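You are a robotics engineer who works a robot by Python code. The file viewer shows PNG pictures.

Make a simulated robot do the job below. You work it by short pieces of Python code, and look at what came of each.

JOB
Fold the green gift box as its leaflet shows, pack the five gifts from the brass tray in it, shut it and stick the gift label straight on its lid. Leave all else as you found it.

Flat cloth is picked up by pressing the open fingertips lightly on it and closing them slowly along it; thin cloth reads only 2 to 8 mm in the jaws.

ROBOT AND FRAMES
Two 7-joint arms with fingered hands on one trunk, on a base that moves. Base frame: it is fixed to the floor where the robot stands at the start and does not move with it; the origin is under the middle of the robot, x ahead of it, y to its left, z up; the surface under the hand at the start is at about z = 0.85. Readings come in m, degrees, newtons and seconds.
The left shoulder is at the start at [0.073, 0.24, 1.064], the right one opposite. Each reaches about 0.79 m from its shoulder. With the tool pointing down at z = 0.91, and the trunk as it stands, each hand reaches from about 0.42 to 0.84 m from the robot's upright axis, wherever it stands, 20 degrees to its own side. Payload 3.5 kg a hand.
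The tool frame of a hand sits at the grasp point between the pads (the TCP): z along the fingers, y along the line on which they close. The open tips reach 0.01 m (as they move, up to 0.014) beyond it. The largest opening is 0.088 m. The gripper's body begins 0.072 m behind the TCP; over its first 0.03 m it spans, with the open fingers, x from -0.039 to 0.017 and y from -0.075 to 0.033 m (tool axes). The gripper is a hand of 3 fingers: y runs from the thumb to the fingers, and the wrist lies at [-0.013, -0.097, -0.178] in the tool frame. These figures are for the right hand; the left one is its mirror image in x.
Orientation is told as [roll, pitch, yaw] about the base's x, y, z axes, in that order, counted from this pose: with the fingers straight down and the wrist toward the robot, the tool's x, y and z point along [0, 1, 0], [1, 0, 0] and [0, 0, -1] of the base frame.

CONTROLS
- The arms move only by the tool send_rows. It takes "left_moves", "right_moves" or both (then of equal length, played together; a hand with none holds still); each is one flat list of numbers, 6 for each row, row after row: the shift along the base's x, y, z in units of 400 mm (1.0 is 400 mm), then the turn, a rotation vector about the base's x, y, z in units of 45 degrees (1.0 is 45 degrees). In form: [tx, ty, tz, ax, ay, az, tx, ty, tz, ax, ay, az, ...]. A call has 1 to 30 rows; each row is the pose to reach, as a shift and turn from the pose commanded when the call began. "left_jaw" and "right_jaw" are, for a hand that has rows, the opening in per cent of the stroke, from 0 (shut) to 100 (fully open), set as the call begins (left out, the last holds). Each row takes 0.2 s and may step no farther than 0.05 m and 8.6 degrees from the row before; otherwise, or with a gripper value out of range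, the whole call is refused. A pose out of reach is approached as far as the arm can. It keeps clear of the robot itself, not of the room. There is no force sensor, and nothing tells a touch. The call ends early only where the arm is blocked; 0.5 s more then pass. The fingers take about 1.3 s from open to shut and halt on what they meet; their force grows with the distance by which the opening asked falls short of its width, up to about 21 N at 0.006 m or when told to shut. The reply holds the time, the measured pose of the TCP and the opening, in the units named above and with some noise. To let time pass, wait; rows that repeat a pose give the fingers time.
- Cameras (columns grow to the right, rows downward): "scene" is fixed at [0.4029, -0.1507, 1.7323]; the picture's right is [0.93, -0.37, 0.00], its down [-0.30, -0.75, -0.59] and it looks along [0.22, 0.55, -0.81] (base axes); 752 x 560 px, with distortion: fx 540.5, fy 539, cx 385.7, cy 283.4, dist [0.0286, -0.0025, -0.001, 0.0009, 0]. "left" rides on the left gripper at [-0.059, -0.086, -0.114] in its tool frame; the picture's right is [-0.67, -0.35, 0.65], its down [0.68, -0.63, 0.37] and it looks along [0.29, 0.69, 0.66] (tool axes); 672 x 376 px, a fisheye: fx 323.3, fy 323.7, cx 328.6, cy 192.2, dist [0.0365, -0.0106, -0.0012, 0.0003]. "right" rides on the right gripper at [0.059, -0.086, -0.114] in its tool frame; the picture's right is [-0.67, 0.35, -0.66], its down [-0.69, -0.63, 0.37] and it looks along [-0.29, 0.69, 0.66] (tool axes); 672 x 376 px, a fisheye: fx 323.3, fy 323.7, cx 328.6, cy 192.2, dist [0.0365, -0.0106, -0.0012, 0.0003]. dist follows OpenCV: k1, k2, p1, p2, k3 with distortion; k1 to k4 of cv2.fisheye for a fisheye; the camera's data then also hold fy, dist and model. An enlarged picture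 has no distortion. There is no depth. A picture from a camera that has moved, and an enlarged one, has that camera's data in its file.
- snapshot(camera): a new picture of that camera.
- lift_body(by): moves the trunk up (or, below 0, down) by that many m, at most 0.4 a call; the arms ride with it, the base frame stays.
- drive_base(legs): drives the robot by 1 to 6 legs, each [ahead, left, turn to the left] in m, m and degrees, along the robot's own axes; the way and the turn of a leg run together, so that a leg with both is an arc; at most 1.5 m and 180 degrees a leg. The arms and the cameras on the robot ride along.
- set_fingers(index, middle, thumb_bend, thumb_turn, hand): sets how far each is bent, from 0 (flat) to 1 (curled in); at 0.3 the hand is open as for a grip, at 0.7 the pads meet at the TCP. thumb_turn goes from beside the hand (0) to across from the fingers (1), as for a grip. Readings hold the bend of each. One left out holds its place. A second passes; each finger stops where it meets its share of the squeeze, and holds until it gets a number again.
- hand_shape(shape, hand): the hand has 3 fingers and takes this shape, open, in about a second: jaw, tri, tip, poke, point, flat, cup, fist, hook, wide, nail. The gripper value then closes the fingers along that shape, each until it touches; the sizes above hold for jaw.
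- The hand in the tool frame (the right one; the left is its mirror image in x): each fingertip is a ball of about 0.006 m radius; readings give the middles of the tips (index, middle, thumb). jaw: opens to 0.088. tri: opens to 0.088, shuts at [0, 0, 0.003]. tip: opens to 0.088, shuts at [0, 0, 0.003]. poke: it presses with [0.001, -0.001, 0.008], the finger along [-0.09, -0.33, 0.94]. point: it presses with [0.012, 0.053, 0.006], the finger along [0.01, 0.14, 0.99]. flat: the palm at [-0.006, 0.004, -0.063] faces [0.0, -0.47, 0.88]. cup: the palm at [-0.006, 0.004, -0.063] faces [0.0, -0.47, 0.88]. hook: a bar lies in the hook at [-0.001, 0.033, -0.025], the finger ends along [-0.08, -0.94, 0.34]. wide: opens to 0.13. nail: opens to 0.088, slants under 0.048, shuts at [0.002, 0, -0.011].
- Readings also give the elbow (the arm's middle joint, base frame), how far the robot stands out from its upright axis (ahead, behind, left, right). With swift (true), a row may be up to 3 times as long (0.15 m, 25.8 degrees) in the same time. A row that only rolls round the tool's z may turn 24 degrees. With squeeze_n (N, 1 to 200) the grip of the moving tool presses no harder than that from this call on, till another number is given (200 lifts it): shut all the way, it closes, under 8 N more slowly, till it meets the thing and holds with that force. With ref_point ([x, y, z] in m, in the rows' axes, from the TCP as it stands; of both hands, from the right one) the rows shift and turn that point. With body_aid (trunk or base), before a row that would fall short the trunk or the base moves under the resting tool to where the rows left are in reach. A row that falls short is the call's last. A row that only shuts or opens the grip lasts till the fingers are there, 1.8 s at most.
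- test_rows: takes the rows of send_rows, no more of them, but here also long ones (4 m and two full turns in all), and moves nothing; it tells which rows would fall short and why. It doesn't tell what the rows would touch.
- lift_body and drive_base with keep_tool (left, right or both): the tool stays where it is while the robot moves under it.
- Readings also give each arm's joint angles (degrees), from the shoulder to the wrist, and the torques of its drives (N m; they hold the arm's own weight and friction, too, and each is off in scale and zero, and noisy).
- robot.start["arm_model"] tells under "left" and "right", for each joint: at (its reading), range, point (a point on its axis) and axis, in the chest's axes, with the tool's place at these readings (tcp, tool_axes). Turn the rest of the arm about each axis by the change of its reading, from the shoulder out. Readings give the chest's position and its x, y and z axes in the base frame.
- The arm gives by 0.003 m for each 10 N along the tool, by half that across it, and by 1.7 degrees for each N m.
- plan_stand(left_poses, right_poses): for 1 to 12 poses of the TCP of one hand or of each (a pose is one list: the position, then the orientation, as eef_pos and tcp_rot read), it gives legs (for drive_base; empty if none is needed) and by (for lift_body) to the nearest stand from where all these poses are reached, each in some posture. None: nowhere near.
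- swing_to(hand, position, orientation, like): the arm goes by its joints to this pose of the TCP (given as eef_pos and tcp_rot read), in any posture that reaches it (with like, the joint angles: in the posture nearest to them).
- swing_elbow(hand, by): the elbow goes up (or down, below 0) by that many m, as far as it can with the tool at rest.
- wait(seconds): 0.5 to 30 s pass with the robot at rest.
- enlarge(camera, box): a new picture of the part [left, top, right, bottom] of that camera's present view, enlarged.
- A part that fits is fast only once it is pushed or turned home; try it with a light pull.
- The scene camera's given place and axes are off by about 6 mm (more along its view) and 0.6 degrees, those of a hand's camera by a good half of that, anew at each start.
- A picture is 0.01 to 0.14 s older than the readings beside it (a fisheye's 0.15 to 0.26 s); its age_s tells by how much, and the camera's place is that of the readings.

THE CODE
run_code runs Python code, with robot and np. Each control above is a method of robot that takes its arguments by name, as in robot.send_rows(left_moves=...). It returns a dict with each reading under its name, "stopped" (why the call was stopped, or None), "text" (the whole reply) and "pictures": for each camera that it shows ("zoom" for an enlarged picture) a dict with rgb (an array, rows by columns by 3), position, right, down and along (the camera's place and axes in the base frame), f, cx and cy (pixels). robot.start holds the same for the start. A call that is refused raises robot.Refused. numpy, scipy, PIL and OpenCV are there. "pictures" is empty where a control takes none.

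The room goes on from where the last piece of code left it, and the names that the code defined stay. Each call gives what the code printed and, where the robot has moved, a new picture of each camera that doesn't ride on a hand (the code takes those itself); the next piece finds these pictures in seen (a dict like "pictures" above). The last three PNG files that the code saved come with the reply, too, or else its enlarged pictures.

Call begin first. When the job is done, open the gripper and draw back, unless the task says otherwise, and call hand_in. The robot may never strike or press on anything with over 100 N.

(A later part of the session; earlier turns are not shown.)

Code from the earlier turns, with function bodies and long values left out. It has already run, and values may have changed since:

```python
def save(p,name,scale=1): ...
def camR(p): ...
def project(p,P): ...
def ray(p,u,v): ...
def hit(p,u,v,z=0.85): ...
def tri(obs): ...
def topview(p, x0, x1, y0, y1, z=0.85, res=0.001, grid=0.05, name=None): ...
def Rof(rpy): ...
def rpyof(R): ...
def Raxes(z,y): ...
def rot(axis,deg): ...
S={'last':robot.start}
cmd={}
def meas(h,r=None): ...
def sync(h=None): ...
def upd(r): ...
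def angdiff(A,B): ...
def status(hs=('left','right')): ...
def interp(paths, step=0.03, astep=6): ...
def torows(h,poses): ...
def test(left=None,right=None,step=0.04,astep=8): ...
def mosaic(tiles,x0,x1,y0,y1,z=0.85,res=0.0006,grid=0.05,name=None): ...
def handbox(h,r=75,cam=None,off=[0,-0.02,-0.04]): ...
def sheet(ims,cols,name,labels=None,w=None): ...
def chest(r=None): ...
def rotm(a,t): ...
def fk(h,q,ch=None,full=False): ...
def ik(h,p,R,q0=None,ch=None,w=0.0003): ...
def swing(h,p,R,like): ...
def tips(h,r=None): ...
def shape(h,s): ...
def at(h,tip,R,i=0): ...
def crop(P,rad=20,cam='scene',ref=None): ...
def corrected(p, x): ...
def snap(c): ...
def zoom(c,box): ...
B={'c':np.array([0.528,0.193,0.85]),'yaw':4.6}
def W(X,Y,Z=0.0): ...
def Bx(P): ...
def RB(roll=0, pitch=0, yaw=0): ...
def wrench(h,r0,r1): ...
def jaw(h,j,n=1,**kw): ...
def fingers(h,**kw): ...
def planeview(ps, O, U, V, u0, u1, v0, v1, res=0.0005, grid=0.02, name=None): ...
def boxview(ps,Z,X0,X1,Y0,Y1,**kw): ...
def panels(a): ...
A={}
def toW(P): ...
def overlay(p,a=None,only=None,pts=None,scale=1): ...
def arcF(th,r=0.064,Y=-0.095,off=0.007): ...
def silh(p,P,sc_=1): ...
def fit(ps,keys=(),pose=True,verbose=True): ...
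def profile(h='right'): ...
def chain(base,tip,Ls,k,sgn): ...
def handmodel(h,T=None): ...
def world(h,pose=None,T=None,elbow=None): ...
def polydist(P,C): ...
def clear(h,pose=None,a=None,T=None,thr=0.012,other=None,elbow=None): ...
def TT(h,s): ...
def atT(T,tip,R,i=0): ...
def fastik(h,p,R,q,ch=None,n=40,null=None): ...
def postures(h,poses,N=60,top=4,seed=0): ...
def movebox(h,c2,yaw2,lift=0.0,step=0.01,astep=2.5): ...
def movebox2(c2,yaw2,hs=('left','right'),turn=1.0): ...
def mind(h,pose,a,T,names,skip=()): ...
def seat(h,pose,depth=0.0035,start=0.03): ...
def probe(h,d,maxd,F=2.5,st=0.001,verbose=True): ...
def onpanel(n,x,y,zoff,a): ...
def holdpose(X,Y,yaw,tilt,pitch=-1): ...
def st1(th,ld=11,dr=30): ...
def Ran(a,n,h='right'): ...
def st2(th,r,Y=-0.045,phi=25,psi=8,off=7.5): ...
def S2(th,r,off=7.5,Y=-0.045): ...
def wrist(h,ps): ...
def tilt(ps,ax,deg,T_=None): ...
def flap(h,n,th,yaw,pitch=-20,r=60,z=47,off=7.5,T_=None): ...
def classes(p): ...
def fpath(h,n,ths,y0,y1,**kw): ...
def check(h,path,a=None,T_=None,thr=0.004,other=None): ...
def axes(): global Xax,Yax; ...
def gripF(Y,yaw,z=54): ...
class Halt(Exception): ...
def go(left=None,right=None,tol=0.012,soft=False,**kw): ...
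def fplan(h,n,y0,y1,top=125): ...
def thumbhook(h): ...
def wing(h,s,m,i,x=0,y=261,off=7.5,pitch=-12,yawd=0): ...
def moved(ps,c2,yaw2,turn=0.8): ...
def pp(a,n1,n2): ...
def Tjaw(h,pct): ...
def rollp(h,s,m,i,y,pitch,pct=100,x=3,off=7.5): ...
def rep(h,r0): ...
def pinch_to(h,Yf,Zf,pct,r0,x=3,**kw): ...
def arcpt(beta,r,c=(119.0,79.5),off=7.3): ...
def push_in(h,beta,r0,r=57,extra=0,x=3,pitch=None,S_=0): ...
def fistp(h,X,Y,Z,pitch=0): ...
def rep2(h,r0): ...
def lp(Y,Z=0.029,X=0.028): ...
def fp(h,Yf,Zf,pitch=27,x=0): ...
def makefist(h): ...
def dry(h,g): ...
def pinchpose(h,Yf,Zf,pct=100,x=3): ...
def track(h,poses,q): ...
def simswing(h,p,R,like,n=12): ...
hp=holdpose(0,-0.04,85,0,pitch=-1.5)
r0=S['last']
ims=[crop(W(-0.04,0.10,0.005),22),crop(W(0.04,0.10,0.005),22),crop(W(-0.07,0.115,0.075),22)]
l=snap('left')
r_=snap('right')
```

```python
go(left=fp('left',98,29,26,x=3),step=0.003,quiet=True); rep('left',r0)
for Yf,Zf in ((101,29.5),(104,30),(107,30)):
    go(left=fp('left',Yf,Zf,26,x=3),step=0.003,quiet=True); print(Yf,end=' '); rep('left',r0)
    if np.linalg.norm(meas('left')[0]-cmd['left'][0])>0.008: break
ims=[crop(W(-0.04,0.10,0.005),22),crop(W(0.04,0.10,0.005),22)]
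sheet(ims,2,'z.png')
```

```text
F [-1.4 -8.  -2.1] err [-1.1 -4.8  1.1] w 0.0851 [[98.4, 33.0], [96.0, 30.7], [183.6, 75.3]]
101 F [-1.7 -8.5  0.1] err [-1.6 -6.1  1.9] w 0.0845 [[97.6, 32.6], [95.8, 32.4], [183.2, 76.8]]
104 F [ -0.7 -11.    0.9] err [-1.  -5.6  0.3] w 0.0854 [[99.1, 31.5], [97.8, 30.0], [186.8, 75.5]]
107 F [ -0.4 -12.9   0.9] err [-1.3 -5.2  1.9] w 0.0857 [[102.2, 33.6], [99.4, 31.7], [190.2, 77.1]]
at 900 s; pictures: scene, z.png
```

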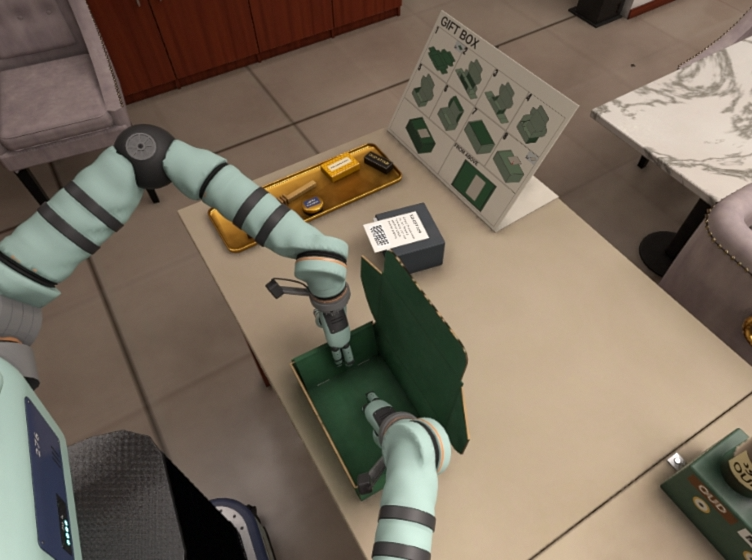

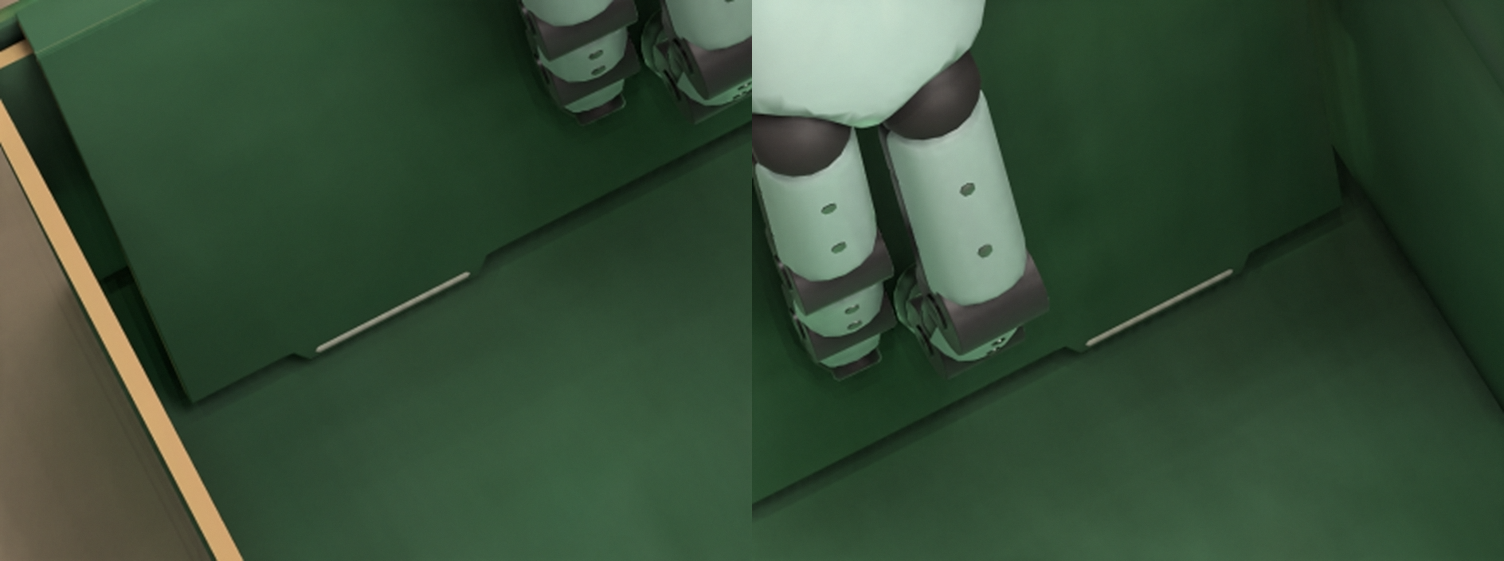

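```python
status()
go(left=fp('left',84,32,26,x=3),step=0.004,quiet=True); rep('left',r0)
go(right=(hp[0]+[0,0,0.012],hp[1]),quiet=True)
A.update(SL=90,ML=85,IL=75,FL=90,BL=90)
z=zoom('scene',[240,200,620,560])
c0=B['c'].copy(); y0=B['yaw']
fit([z],keys=('B','Lid'))
save(np.array(overlay(z)),'z.png')
```

```text
left pos [0.4869 0.3312 0.9065] rpy [ -0.3  25.1 -82.2] err mm [-1.3 -5.2  1.9] deg 1.0 w 0.0857 q [ 112   52 -108   92  -80   64  127] el [0.31 0.53 1.22]
right pos [0.5105 0.1495 0.8603] rpy [-0.5 -1.3 92.8] err mm [-2.4  2.1  8.8] deg 0.5 w 0.0754 q [ 73  43 -60  86 117 -70 -22] el [ 0.35 -0.18  1.04]
F [-2.2 -0.2  0.6] err [-0.7 -1.6 -0.5] w 0.0809 [[90.7, 33.7], [82.2, 32.0], [170.6, 77.0]]
box [0.504  0.2005 0.85  ] yaw 7.4 {'F': 85.5, 'B': 88.0, 'Lid': -2.5, 'DR': 22.0, 'BR': 90.0, 'FR': 90.0, 'BL': 90.0, 'FL': 90.0, 'SL': 90.0, 'ML': 85.0, 'IL': 75.0, 'SR': 90.0, 'MR': 90.0, 'IR': 90.0}
at 906 s; pictures: scene, z.png
```

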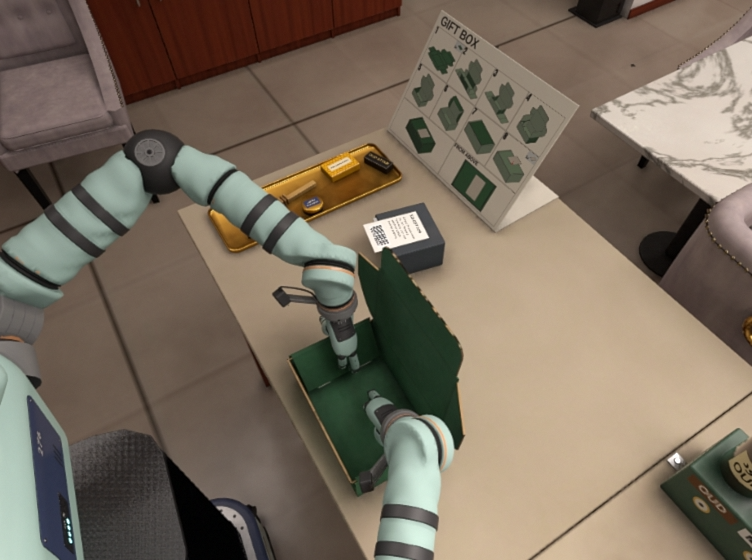

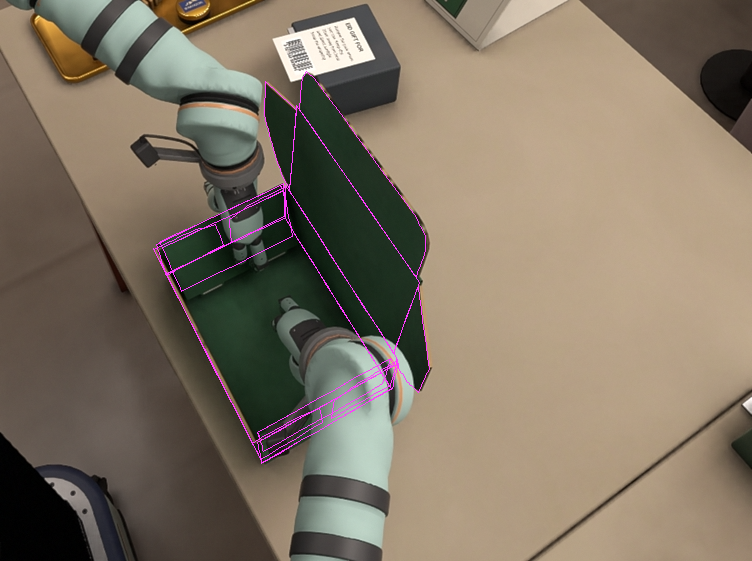

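```python
axes()
hp=holdpose(0,-0.0555,85,0,pitch=-1.5)
go(right=(hp[0]+[0,0,0.008],hp[1]),quiet=True); rr=S['last']
go(right=(hp[0]-[0,0,0.011],hp[1]),step=0.005,quiet=True); rep('right',rr)
rep('left',r0)
for Yf,Zf in ((85,27),(92,26),(97,26.5),(101,27),(104,27.5),(107,28),(110,28.5)):
    go(left=fp('left',Yf,Zf,27,x=2),step=0.003,quiet=True); print(Yf,end=' '); rep('left',r0)
    if np.linalg.norm(meas('left')[0]-cmd['left'][0])>0.0095: break
rep('right',rr)
z=zoom('scene',[240,200,620,560])
ims=[crop(W(-0.04,0.10,0.005),22),np.array(overlay(z,only=['F','SR','Lid','Tuck']))]
sheet(ims,2,'z.png')
```

```text
F [-1.2 -0.1 20.4] err [-1.   0.1  9.2] w 0.086 [[-7.2, 7.3], [-6.5, 8.7], [-105.2, 5.3]]
F [-1.4 -0.3 -0.4] err [-0.5 -1.1 -1. ] w 0.0841 [[77.7, 33.8], [68.9, 31.4], [157.1, 76.6]]
85 F [-1.7 -1.2 -0.8] err [-1.  -0.1  1.1] w 0.0857 [[91.3, 30.3], [84.7, 28.5], [172.2, 75.4]]
92 F [-1.5 -3.2  0.2] err [-1.  -3.   0.5] w 0.0853 [[94.7, 29.7], [88.8, 27.0], [176.3, 73.7]]
97 F [-1.3 -7.3  3.6] err [ 0.1 -3.5  1.3] w 0.0854 [[96.5, 29.6], [93.0, 28.6], [180.9, 74.7]]
101 F [-1.  -9.8  1.3] err [ 0.4 -4.4  2.3] w 0.0856 [[97.8, 31.2], [95.5, 29.7], [183.8, 76.4]]
104 F [  0.7 -13.3   3.8] err [-2.1 -4.4  2.2] w 0.0856 [[99.8, 30.9], [99.4, 30.2], [188.6, 77.5]]
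107 F [  0.1 -15.7   3.6] err [ 0.5 -5.6  1.3] w 0.0856 [[100.4, 31.1], [98.8, 28.5], [189.9, 75.8]]
110 F [  0.1 -15.4   0.6] err [-1.4 -3.4  1.3] w 0.0863 [[105.9, 31.5], [105.7, 29.6], [195.3, 76.4]]
F [-0.5  5.3 21.9] err [-0.6  3.5 12.4] w 0.0781 [[-3.9, 10.0], [-3.4, 10.3], [-97.7, 8.4]]
at 920 s; pictures: scene, z.png
```

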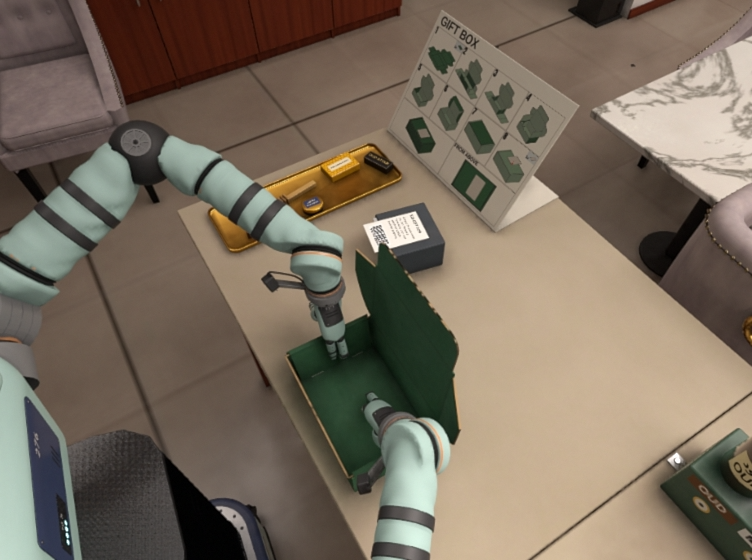

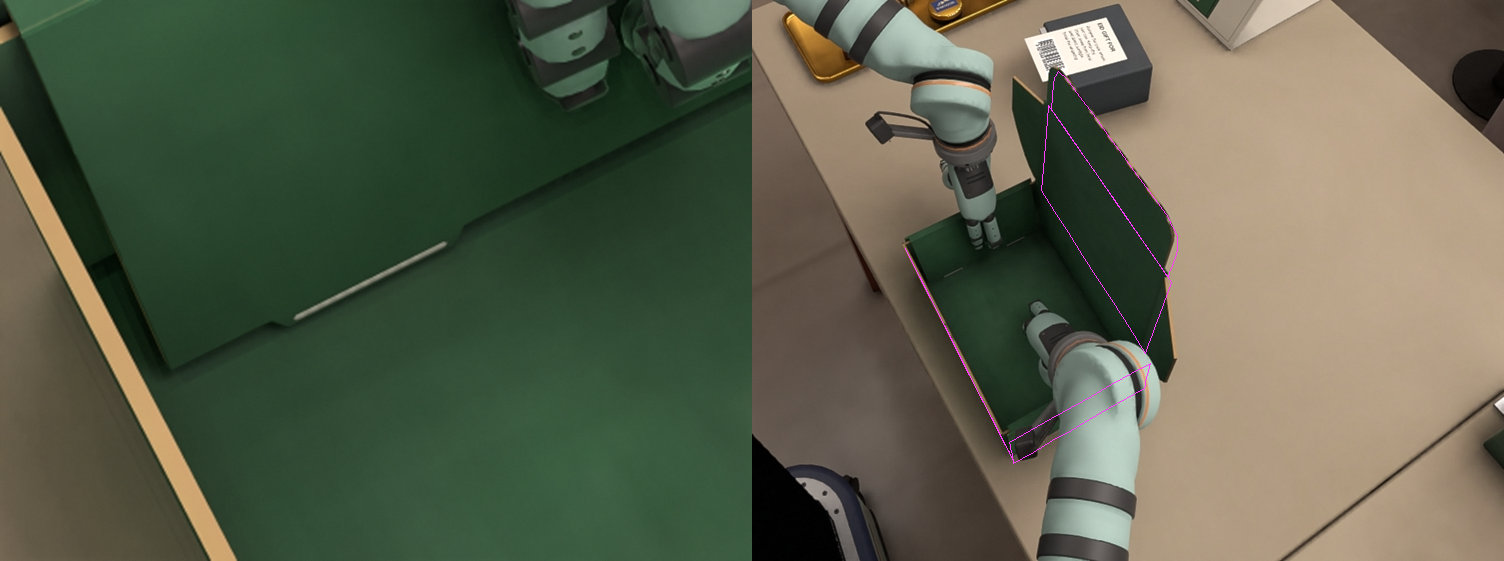

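```python
z=zoom('scene',[240,200,620,560])
c1=B['c'].copy()
fit([z],keys=('Lid',)); axes()
print('tips now',np.round(Bx(tips('left'))*1000,1))
zz=crop(W(-0.04,0.10,0.005),22)
print(zz['rgb'].shape)
for uv in ((293,324),(447,245)): print('catch end',np.round(Bx(hit(zz,uv[0],uv[1],0.8535))*1000,1))
a=dict(A); a.update(SL=90,ML=90,IL=80)
for Z in (12,15,18,22):
    for pt in (27,35,42):
        print(Z,pt,clear('left',fp('left',103,Z,pt),a,Tjaw('left',100),thr=0.006,other=world('right',meas('right'),Tjaw('right',100))))
save(np.array(overlay(zz,a,only=['IL','ML'])),'z.png')
```

```text
box [0.5015 0.209  0.85  ] yaw 7.2 {'F': 85.5, 'B': 88.0, 'Lid': -2.5, 'DR': 22.0, 'BR': 90.0, 'FR': 90.0, 'BL': 90.0, 'FL': 90.0, 'SL': 90.0, 'ML': 85.0, 'IL': 75.0, 'SR': 90.0, 'MR': 90.0, 'IR': 90.0}
tips now [[ -6.   97.2  31.5]
 [  9.   96.9  29.6]
 [ -2.2 186.6  76.4]]
(561, 752, 3)
catch end [-54.4 102.4   3.5]
catch end [-29.8 103.    3.5]
12 27 IL/mid3:-6 IL/idx3:-6 IL/idx2:1 IL/mid2:1 base/idx3:4 base/mid3:4
12 35 IL/idx3:-6 IL/mid3:-6 IL/idx2:2 IL/mid2:3 base/idx3:4 base/mid3:4
12 42 IL/idx3:-6 IL/mid3:-6 IL/idx2:4 IL/mid2:4 base/idx3:4 base/mid3:4
15 27 IL/mid3:-6 IL/idx3:-6 IL/idx2:1 IL/mid2:2
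15 35 IL/idx3:-6 IL/mid3:-6 IL/idx2:3 IL/mid2:3
15 42 IL/idx3:-6 IL/mid3:-6 IL/idx2:4 IL/mid2:4
18 27 IL/mid3:-7 IL/idx3:-7 IL/idx2:2 IL/mid2:2
18 35 IL/idx3:-7 IL/mid3:-7 IL/idx2:3 IL/mid2:4
18 42 IL/idx3:-7 IL/mid3:-7 IL/idx2:5 IL/mid2:5
22 27 IL/idx3:-7 IL/mid3:-7 IL/idx2:3 IL/mid2:3
22 35 IL/mid3:-7 IL/idx3:-7 IL/idx2:4 IL/mid2:4
22 42 IL/mid3:-7 IL/idx3:-7 IL/idx2:5 IL/mid2:6
at 922 s; pictures: z.png
```

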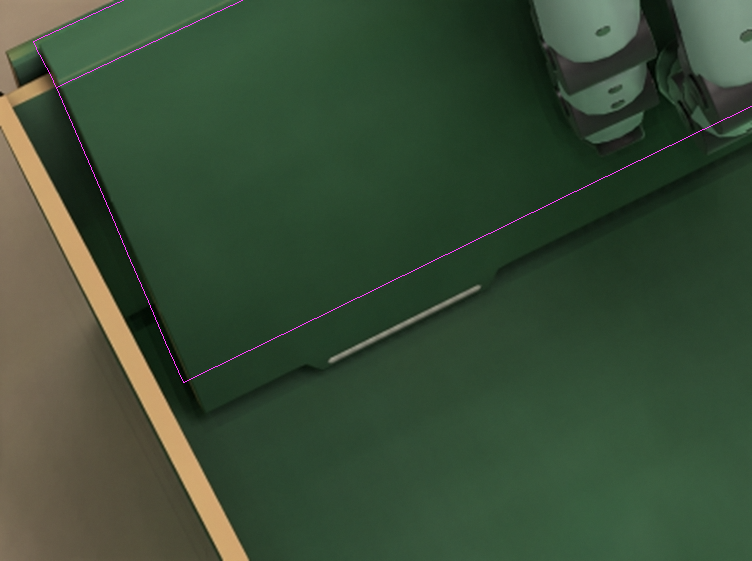

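```python
a=dict(A); a.update(SL=90,ML=90,IL=76)
def pp(h,Yf,Zf,pct,pitch,x=0):
    sg=1 if h=='left' else -1; Tj=Tjaw(h,pct); Rr=RB(0,pitch,-sg*90); return (W(x/1000,sg*Yf/1000,Zf/1000)-Rr@((Tj[0]+Tj[1])/2),Rr)
for Z in (16,22,28):
    for pt in (-5,5,15):
        pct=27
        ps=pp('left',94,Z,pct,pt); print(Z,pt,np.round(Bx(ps[0]+ps[1]@Tjaw('left',pct)[2])*1000),clear('left',ps,a,Tjaw('left',pct),thr=0.010))
```

```text
16 -5 [ -2. 130.  15.] IL/mid3:-3 IL/idx3:-3 SL/th3:2 FL/th3:5 ML/palm:7 IL/palm:7 BL/th3:7 IL/mid2:7 IL/idx2:7 base/idx3:8 base/mid3:8 SL/palm:9 table/th3:9 base/th3:9
16 5 [ -2. 129.  21.] IL/idx3:-3 IL/mid3:-3 SL/th3:1 SL/th1:3 ML/th1:3 FL/th3:5 BL/th3:7 base/idx3:8 base/mid3:8 SL/th2:9 IL/mid2:9 IL/idx2:9 IL/th1:10
16 15 [ -2. 128.  27.] SL/th1:-5 ML/th1:-5 IL/mid3:-3 IL/idx3:-3 SL/th2:-1 ML/th2:0 SL/th3:0 IL/th1:2 FL/th3:4 FL/th1:5 FL/th2:5 BL/th3:6 IL/th2:8 base/idx3:8 base/mid3:8 BL/th2:9
22 -5 [ -2. 130.  21.] IL/mid3:-2 IL/idx3:-2 SL/th3:2 FL/th3:6 BL/th3:7 IL/mid2:9 IL/idx2:9
22 5 [ -2. 129.  27.] IL/idx3:-2 IL/mid3:-2 SL/th3:1 SL/th1:4 ML/th1:4 FL/th3:5 BL/th3:7 SL/th2:9 ML/th2:9
22 15 [ -2. 128.  33.] SL/th1:-2 ML/th1:-2 IL/mid3:-2 IL/idx3:-2 SL/th2:0 ML/th2:0 SL/th3:0 FL/th3:4 IL/th1:5 BL/th3:6 FL/th2:7 IL/th2:8 FL/th1:9 BL/th2:10
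28 -5 [ -2. 130.  27.] IL/mid3:0 IL/idx3:0 SL/th3:2 FL/th3:6 BL/th3:7
28 5 [ -2. 129.  33.] IL/idx3:0 IL/mid3:0 SL/th3:1 FL/th3:6 SL/th1:7 ML/th1:7 BL/th3:7 SL/th2:9 ML/th2:9
28 15 [ -2. 128.  39.] IL/mid3:0 IL/idx3:0 SL/th3:0 SL/th2:1 ML/th2:1 SL/th1:1 ML/th1:1 FL/th3:4 BL/th3:6 FL/th2:8 IL/th1:8 IL/th2:9
at 922 s; pictures: none, as the robot has not moved
```

```python
go(left=fp('left',72,30,27,x=2),step=0.004,quiet=True); rep('left',r0)
go(right=(meas('right')[0]+[0,0,0.015],hp[1]),quiet=True)
z=zoom('scene',[240,200,620,560]); A.update(IL=66); fit([z],keys=('Lid',)); axes()
hp=holdpose(0,-0.04,85,0,pitch=-1.5)
go(right=(hp[0]+[0,0,0.010],hp[1]),quiet=True); rr=S['last']
go(right=(hp[0]-[0,0,0.005],hp[1]),step=0.005,quiet=True); rep('right',rr)
a=dict(A); a.update(IL=64)
path=[pp('left',72,27,100,12,2),pp('left',74,25,100,4,2)]
for ps in path: print(clear('left',ps,a,Tjaw('left',100),thr=0.008,other=world('right')))
go(left=path,step=0.005,astep=4,quiet=True); r1=S['last']; rep('left',r0)
ps=pp('left',78,23,62,4,2); print(clear('left',ps,a,Tjaw('left',62),thr=0.008,other=world('right')))
go(left=[pp('left',72,24,80,4,2)],left_jaw=80,step=0.003,quiet=True); rep('left',r1)
go(left=[ps],left_jaw=62,step=0.003,quiet=True); rep('left',r1)
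l=snap('left')
sheet([zoom('scene',[260,290,420,410]),l],2,'z.png')
```

```text
F [-1.9  0.1 -1.1] err [-0.7 -0.2  0.7] w 0.0878 [[71.2, 32.0], [71.8, 30.6], [160.1, 77.7]]
box [0.5015 0.2075 0.85  ] yaw 7.0 {'F': 85.5, 'B': 88.0, 'Lid': -2.5, 'DR': 22.0, 'BR': 90.0, 'FR': 90.0, 'BL': 90.0, 'FL': 90.0, 'SL': 90.0, 'ML': 85.0, 'IL': 66.0, 'SR': 90.0, 'MR': 90.0, 'IR': 90.0}
F [ 1.2 -0.6  8.6] err [-1.1  0.6  5.1] w 0.0804 [[8.8, 9.2], [10.5, 8.8], [-89.3, 8.4]]
IL/mid3:3 IL/idx3:3
IL/idx3:0 IL/mid3:0
F [-1.4  0.8  1. ] err [ 0.2 -3.6  1.7] w 0.0881 [[70.3, 27.8], [70.3, 26.3], [170.0, 35.9]]
IL/idx3:-5 IL/mid3:-5 IL/mid2:7 IL/idx2:7
F [-0.6  0.9  0.8] err [ 0.2 -0.9  1.9] w 0.0698 [[73.2, 26.6], [70.1, 26.2], [147.5, 32.4]]
F [-0.4  0.2  0.2] err [-1.4 -0.9  1.2] w 0.062 [[72.3, 25.9], [74.5, 26.9], [147.4, 32.5]]
at 936 s; pictures: scene, z.png
```

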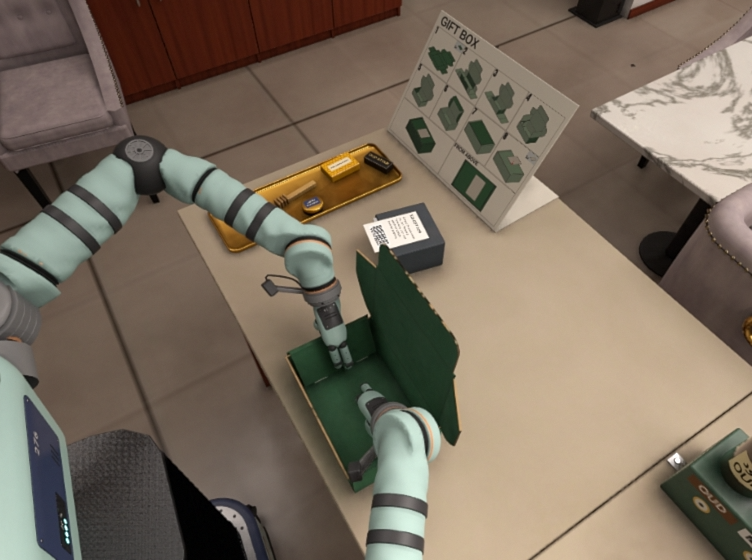

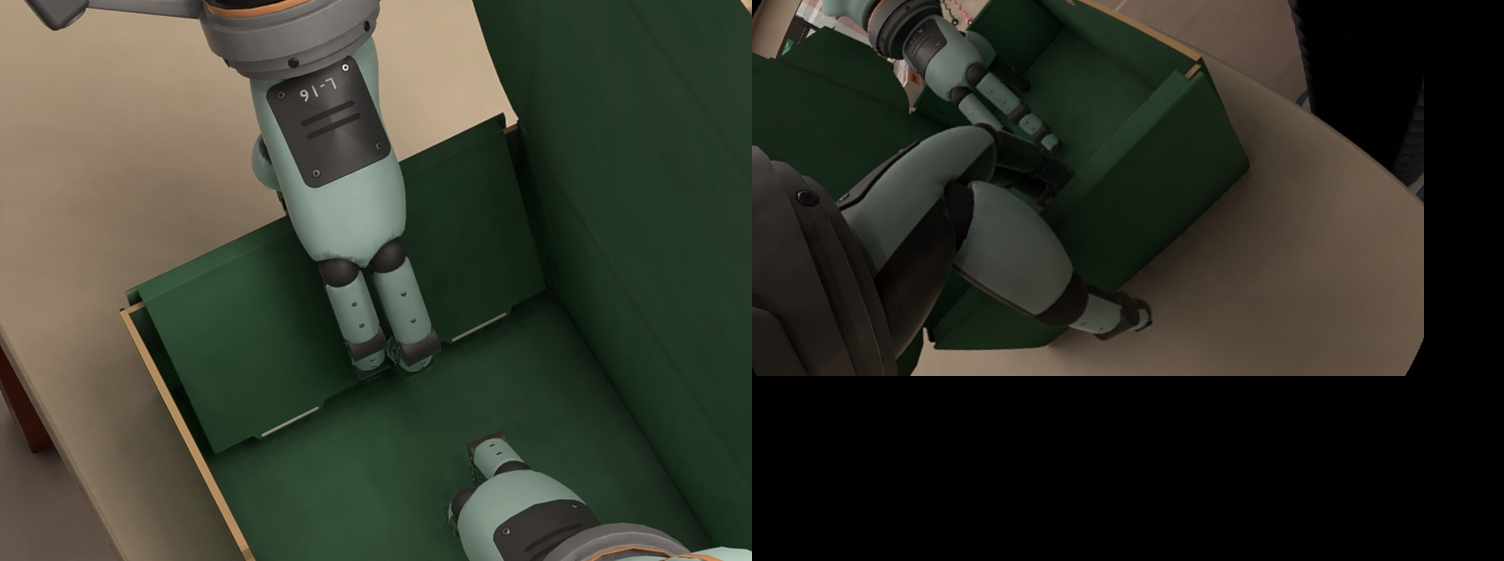

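```python
def tp(h,Y,Z,pitch,x=2):
    sg=1 if h=='left' else -1; Rr=RB(0,pitch,-sg*90); return (W(x/1000,sg*Y/1000,Z/1000),Rr)
print(np.round(Bx(cmd['left'][0])*1000,1))
for pct,Y,Z in ((50,110,28),(40,110,26.5),(32,110,25),(26,111,24.5)):
    go(left=[tp('left',Y,Z,4)]*3,left_jaw=pct,step=0.003,quiet=True); print(pct,end=' '); rep('left',r1)
l=snap('left')
sheet([zoom('scene',[260,290,420,410]),l],2,'z.png')
```

```text
[ -0.1 110.8  31.1]
50 F [-0.4 -0.1 -0.8] err [-1.1 -0.6  1.5] w 0.0436 [[81.3, 24.3], [82.1, 24.2], [137.1, 30.2]]
40 F [-0.3 -0.5 -0.8] err [-1.8 -1.9  0.1] w 0.0347 [[85.6, 21.3], [85.2, 22.2], [128.3, 26.0]]
32 F [-0.9  1.7  1.2] err [-2.5 -1.2  2.9] w 0.0237 [[92.3, 23.7], [90.8, 25.1], [125.8, 27.0]]
26 F [-0.5 -0.4  1.5] err [-0.7 -0.6  2.2] w 0.0221 [[93.7, 22.5], [93.7, 22.2], [125.0, 25.9]]
at 943 s; pictures: scene, z.png
```

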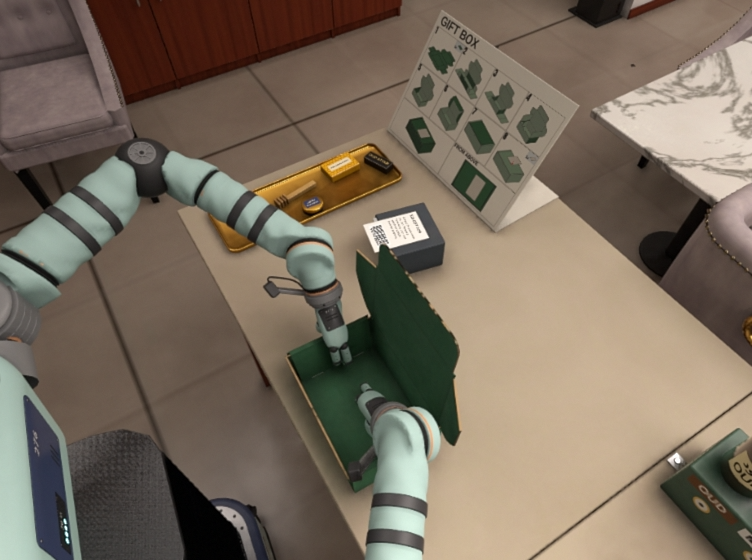

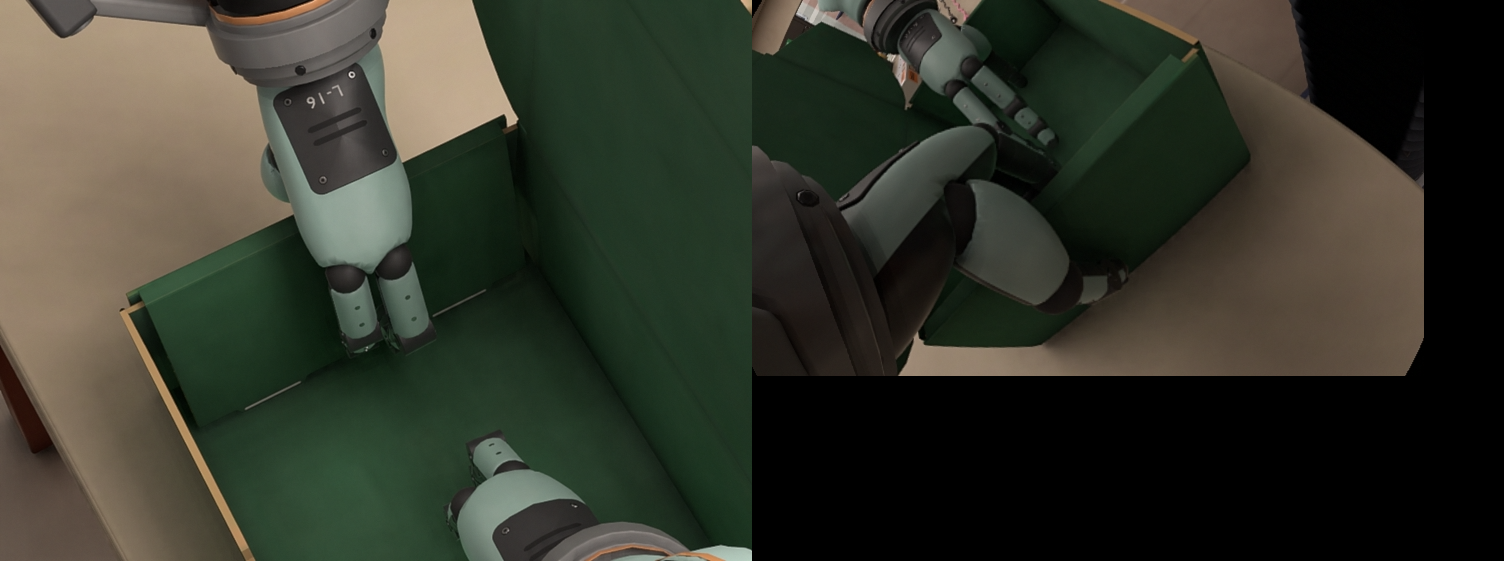

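```python
for pct,Y,Z,pt in ((20,111,25,2),(14,111.5,26,-1),(8,112,27,-4),(0,113,27.5,-7)):
    go(left=[tp('left',Y,Z,pt)]*3,left_jaw=pct,step=0.003,quiet=True); print(pct,end=' '); rep('left',r1)
l=snap('left')
sheet([zoom('scene',[260,290,420,410]),l],2,'z.png')
```

```text
20 F [-0.9  1.5 -0.8] err [-0.2 -0.2  1.3] w 0.0196 [[95.8, 23.5], [95.1, 22.7], [125.4, 25.1]]
14 F [-1.4  4.5 -2.5] err [-0.9  0.1 -1. ] w 0.0148 [[100.9, 22.4], [100.5, 23.6], [123.9, 23.7]]
8 F [-0.7  5.1 -6.1] err [-2.7  0.1 -0.2] w 0.0116 [[103.5, 25.6], [102.3, 25.3], [121.1, 25.2]]
0 F [-0.3  3.3 -4.4] err [-2.   0.3 -1.3] w 0.008 [[103.5, 24.9], [103.9, 24.7], [120.7, 24.3]]
at 951 s; pictures: scene, z.png
```

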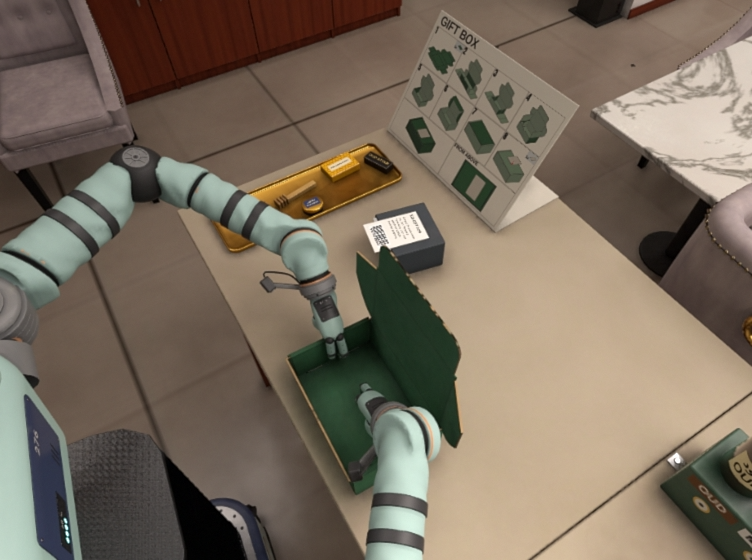

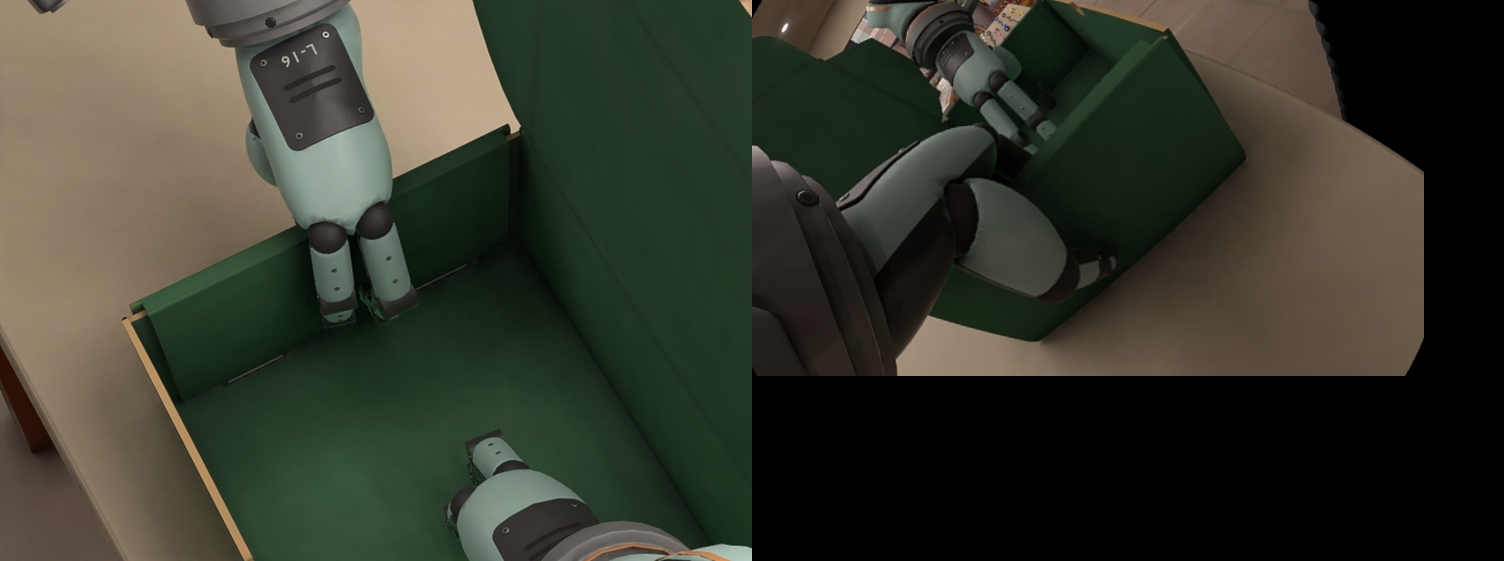

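```python
ims=[crop(W(-0.04,0.112,0.005),20)]
for Y,Z,pt in ((114,25,-3),(115,23,1),(115.5,21,5),(115.5,19,7)):
    go(left=[tp('left',Y,Z,pt)]*2,step=0.003,quiet=True); print(pt,end=' '); rep('left',r1)
ims+=[crop(W(-0.04,0.112,0.005),20),crop(W(0.04,0.112,0.005),20)]
sheet(ims,3,'z.png',w=620)
```

```text
-3 F [-1.1  0.6  2.2] err [-2.6 -1.7 -0.5] w 0.0081 [[103.9, 21.6], [103.1, 22.4], [120.3, 22.5]]
1 F [-3.4 -0.3  5.2] err [-2.1 -2.8  1.1] w 0.0085 [[104.5, 21.5], [103.1, 21.4], [120.3, 22.6]]
5 F [-5.6  0.5 11.2] err [-1.8 -3.8  5.4] w 0.009 [[103.7, 24.0], [104.0, 24.3], [120.4, 26.9]]
7 F [-3.   0.2 13.5] err [-1.5 -4.   7.1] w 0.009 [[103.6, 23.6], [103.8, 23.7], [120.2, 26.9]]
at 958 s; pictures: scene, z.png
```

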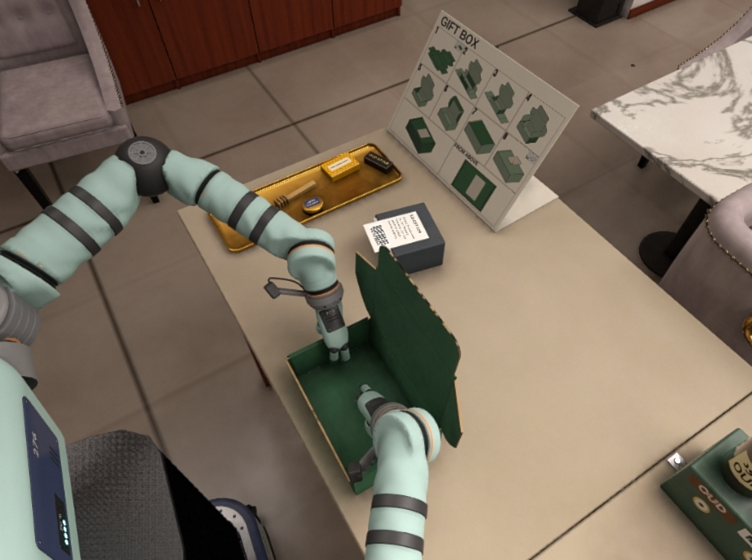

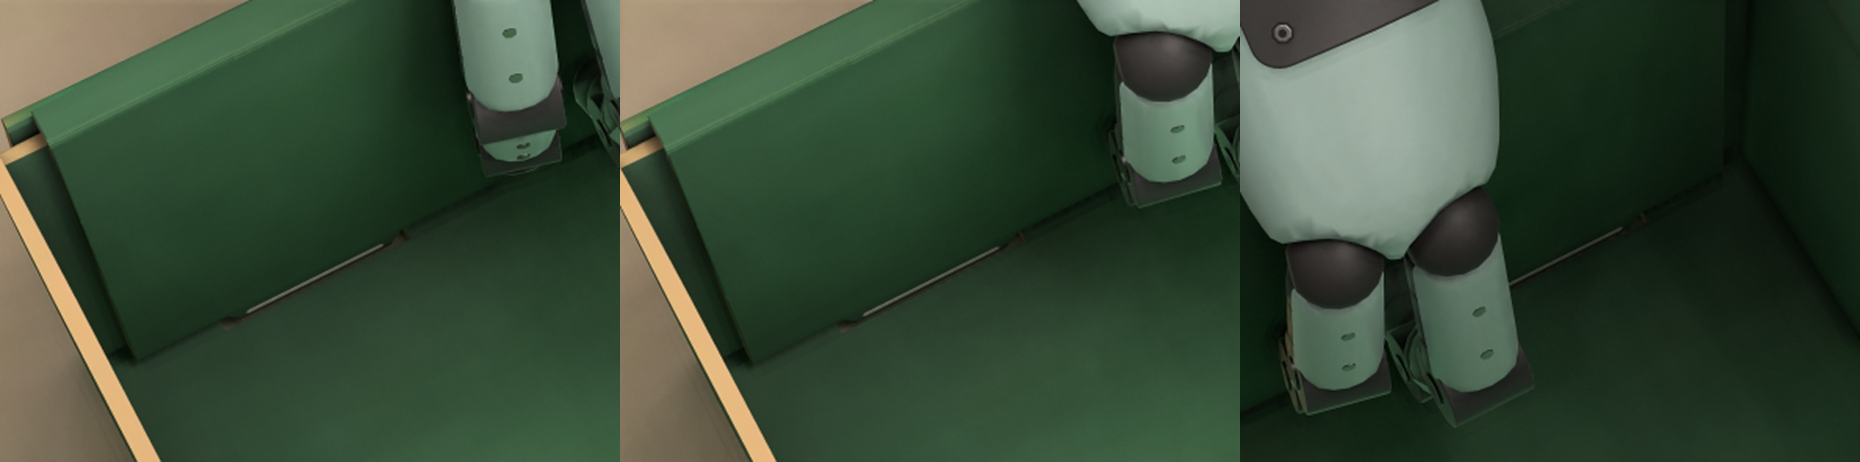

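```python
go(left=[tp('left',113,24,5)],step=0.003,quiet=True)
go(left=[tp('left',113,24,5)]*3,left_jaw=50,quiet=True)
ims=[crop(W(-0.04,0.112,0.005),20)]
go(left=[tp('left',113,115,0)],quiet=True)
makefist('left')
z=zoom('scene',[240,200,620,560]); A.update(SL=90,ML=90,IL=90); fit([z],keys=('Lid','SL')); axes()
ims+=[crop(W(-0.04,0.112,0.005),20),np.array(overlay(z))]
sheet(ims,3,'z.png',w=620)
```

```text
[[-0.0054, -0.004, -0.0478], [0.0086, -0.0058, -0.0495], [-0.0915, -0.0241, -0.0679]]
box [0.5015 0.204  0.85  ] yaw 7.5 {'F': 85.5, 'B': 88.0, 'Lid': -2.5, 'DR': 22.0, 'BR': 90.0, 'FR': 90.0, 'BL': 90.0, 'FL': 90.0, 'SL': 91.0, 'ML': 90.0, 'IL': 90.0, 'SR': 90.0, 'MR': 90.0, 'IR': 90.0}
at 971 s; pictures: scene, z.png
```

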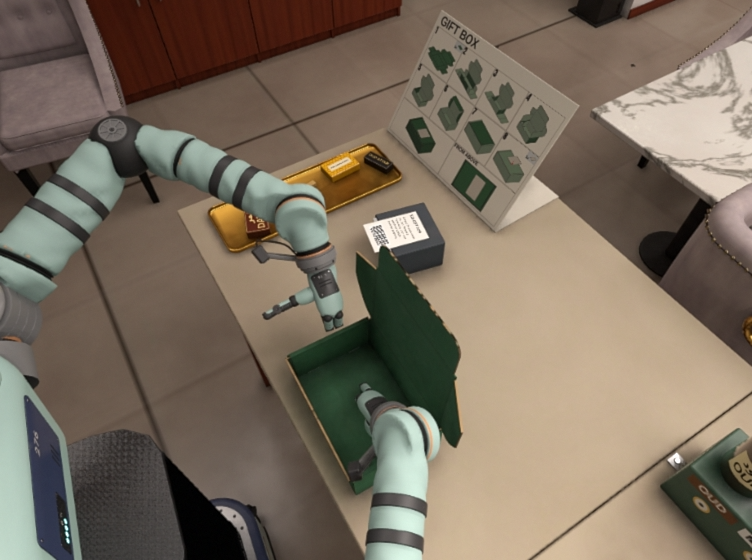

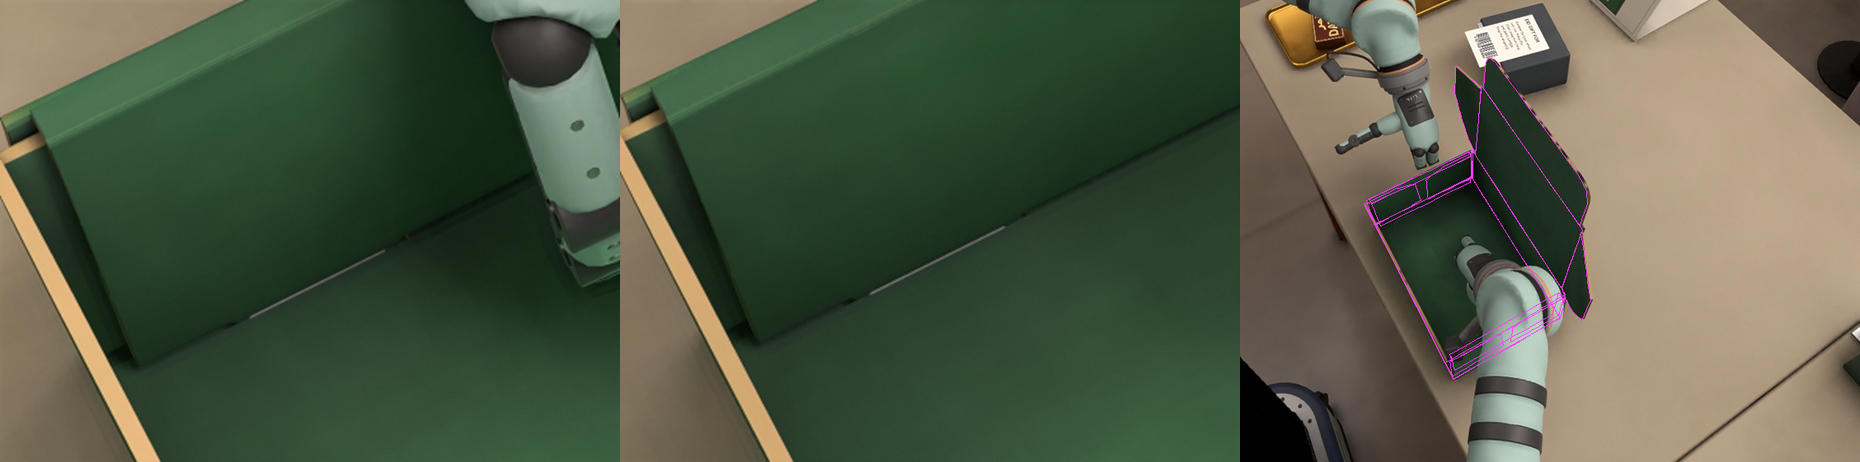

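```python
go(left=[fistp('left',0.002,0.113,0.105,-14),fistp('left',0.002,0.113,0.088,-14)],step=0.01,quiet=True); r2=S['last']
ims=[]
for Z in (0.083,0.079,0.075,0.072,0.069,0.066,0.064,0.062):
    go(left=fistp('left',0.002,0.113,Z,-14),step=0.003,quiet=True); print(Z,end=' '); f=rep2('left',r2)
    if f>24: break
ims+=[crop(W(-0.04,0.112,0.005),20),crop(W(0.04,0.112,0.005),20)]
sheet(ims,2,'z.png')
```

```text
0.083 F [0.2 0.3 0. ] err [-0.3 -2.6  1. ] face [  1.5 110.6  84. ]
0.079 F [ 0.3 -0.3 -0.6] err [-1.3 -1.6 -0.2] face [  0.6 111.6  78.8]
0.075 F [ 2.5 -0.   7.9] err [-0.  -0.6  4.1] face [  2.  112.6  79.2]
0.072 F [ 2.2  0.1 14.4] err [ 0.1 -0.7  6.6] face [  2.  112.5  78.7]
0.069 F [ 1.3  1.8 18.2] err [-1.  -1.   8.3] face [  0.8 112.4  77.4]
0.066 F [ 1.9  1.8 24.4] err [-1.1 -1.7  9.8] face [  0.5 111.7  75.9]
at 979 s; pictures: scene, z.png
```

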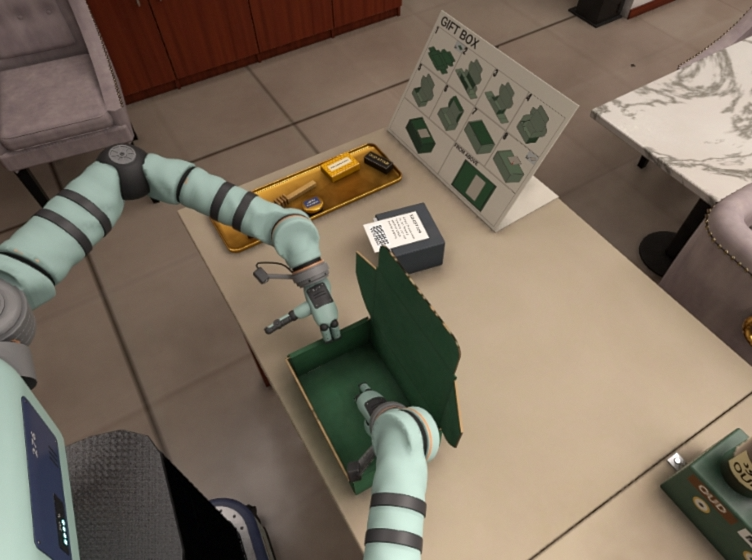

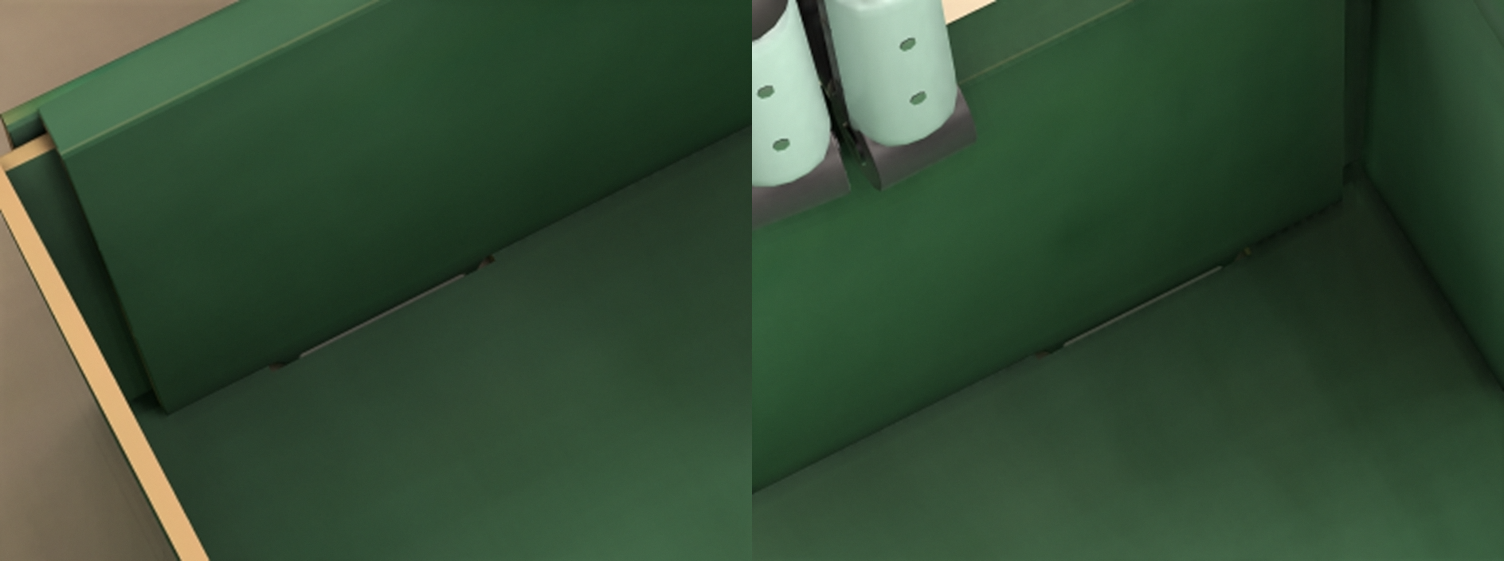

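```python
go(left=fistp('left',0.002,0.113,0.10,-14),step=0.005,quiet=True)
go(right=(hp[0]+[0,0,0.02],hp[1]),quiet=True)
go(left=fistp('left',0.0,0.15,0.16,-14),right=(hp[0]+[0,0,0.15],hp[1]),quiet=True)
go(right=(W(-0.06,-0.22,0.17),RB(0,0,60)),quiet=True)
l=snap('left')
ims=[crop(W(-0.04,0.112,0.005),20),crop(W(0.04,0.112,0.005),20),crop(W(-0.04,-0.113,0.005),25,'left',l),crop(W(0.04,-0.113,0.005),25,'left',l)]
sheet(ims,2,'z.png'); save(l,'l.png')
```

```text
at 988 s; pictures: scene, z.png, l.png
```

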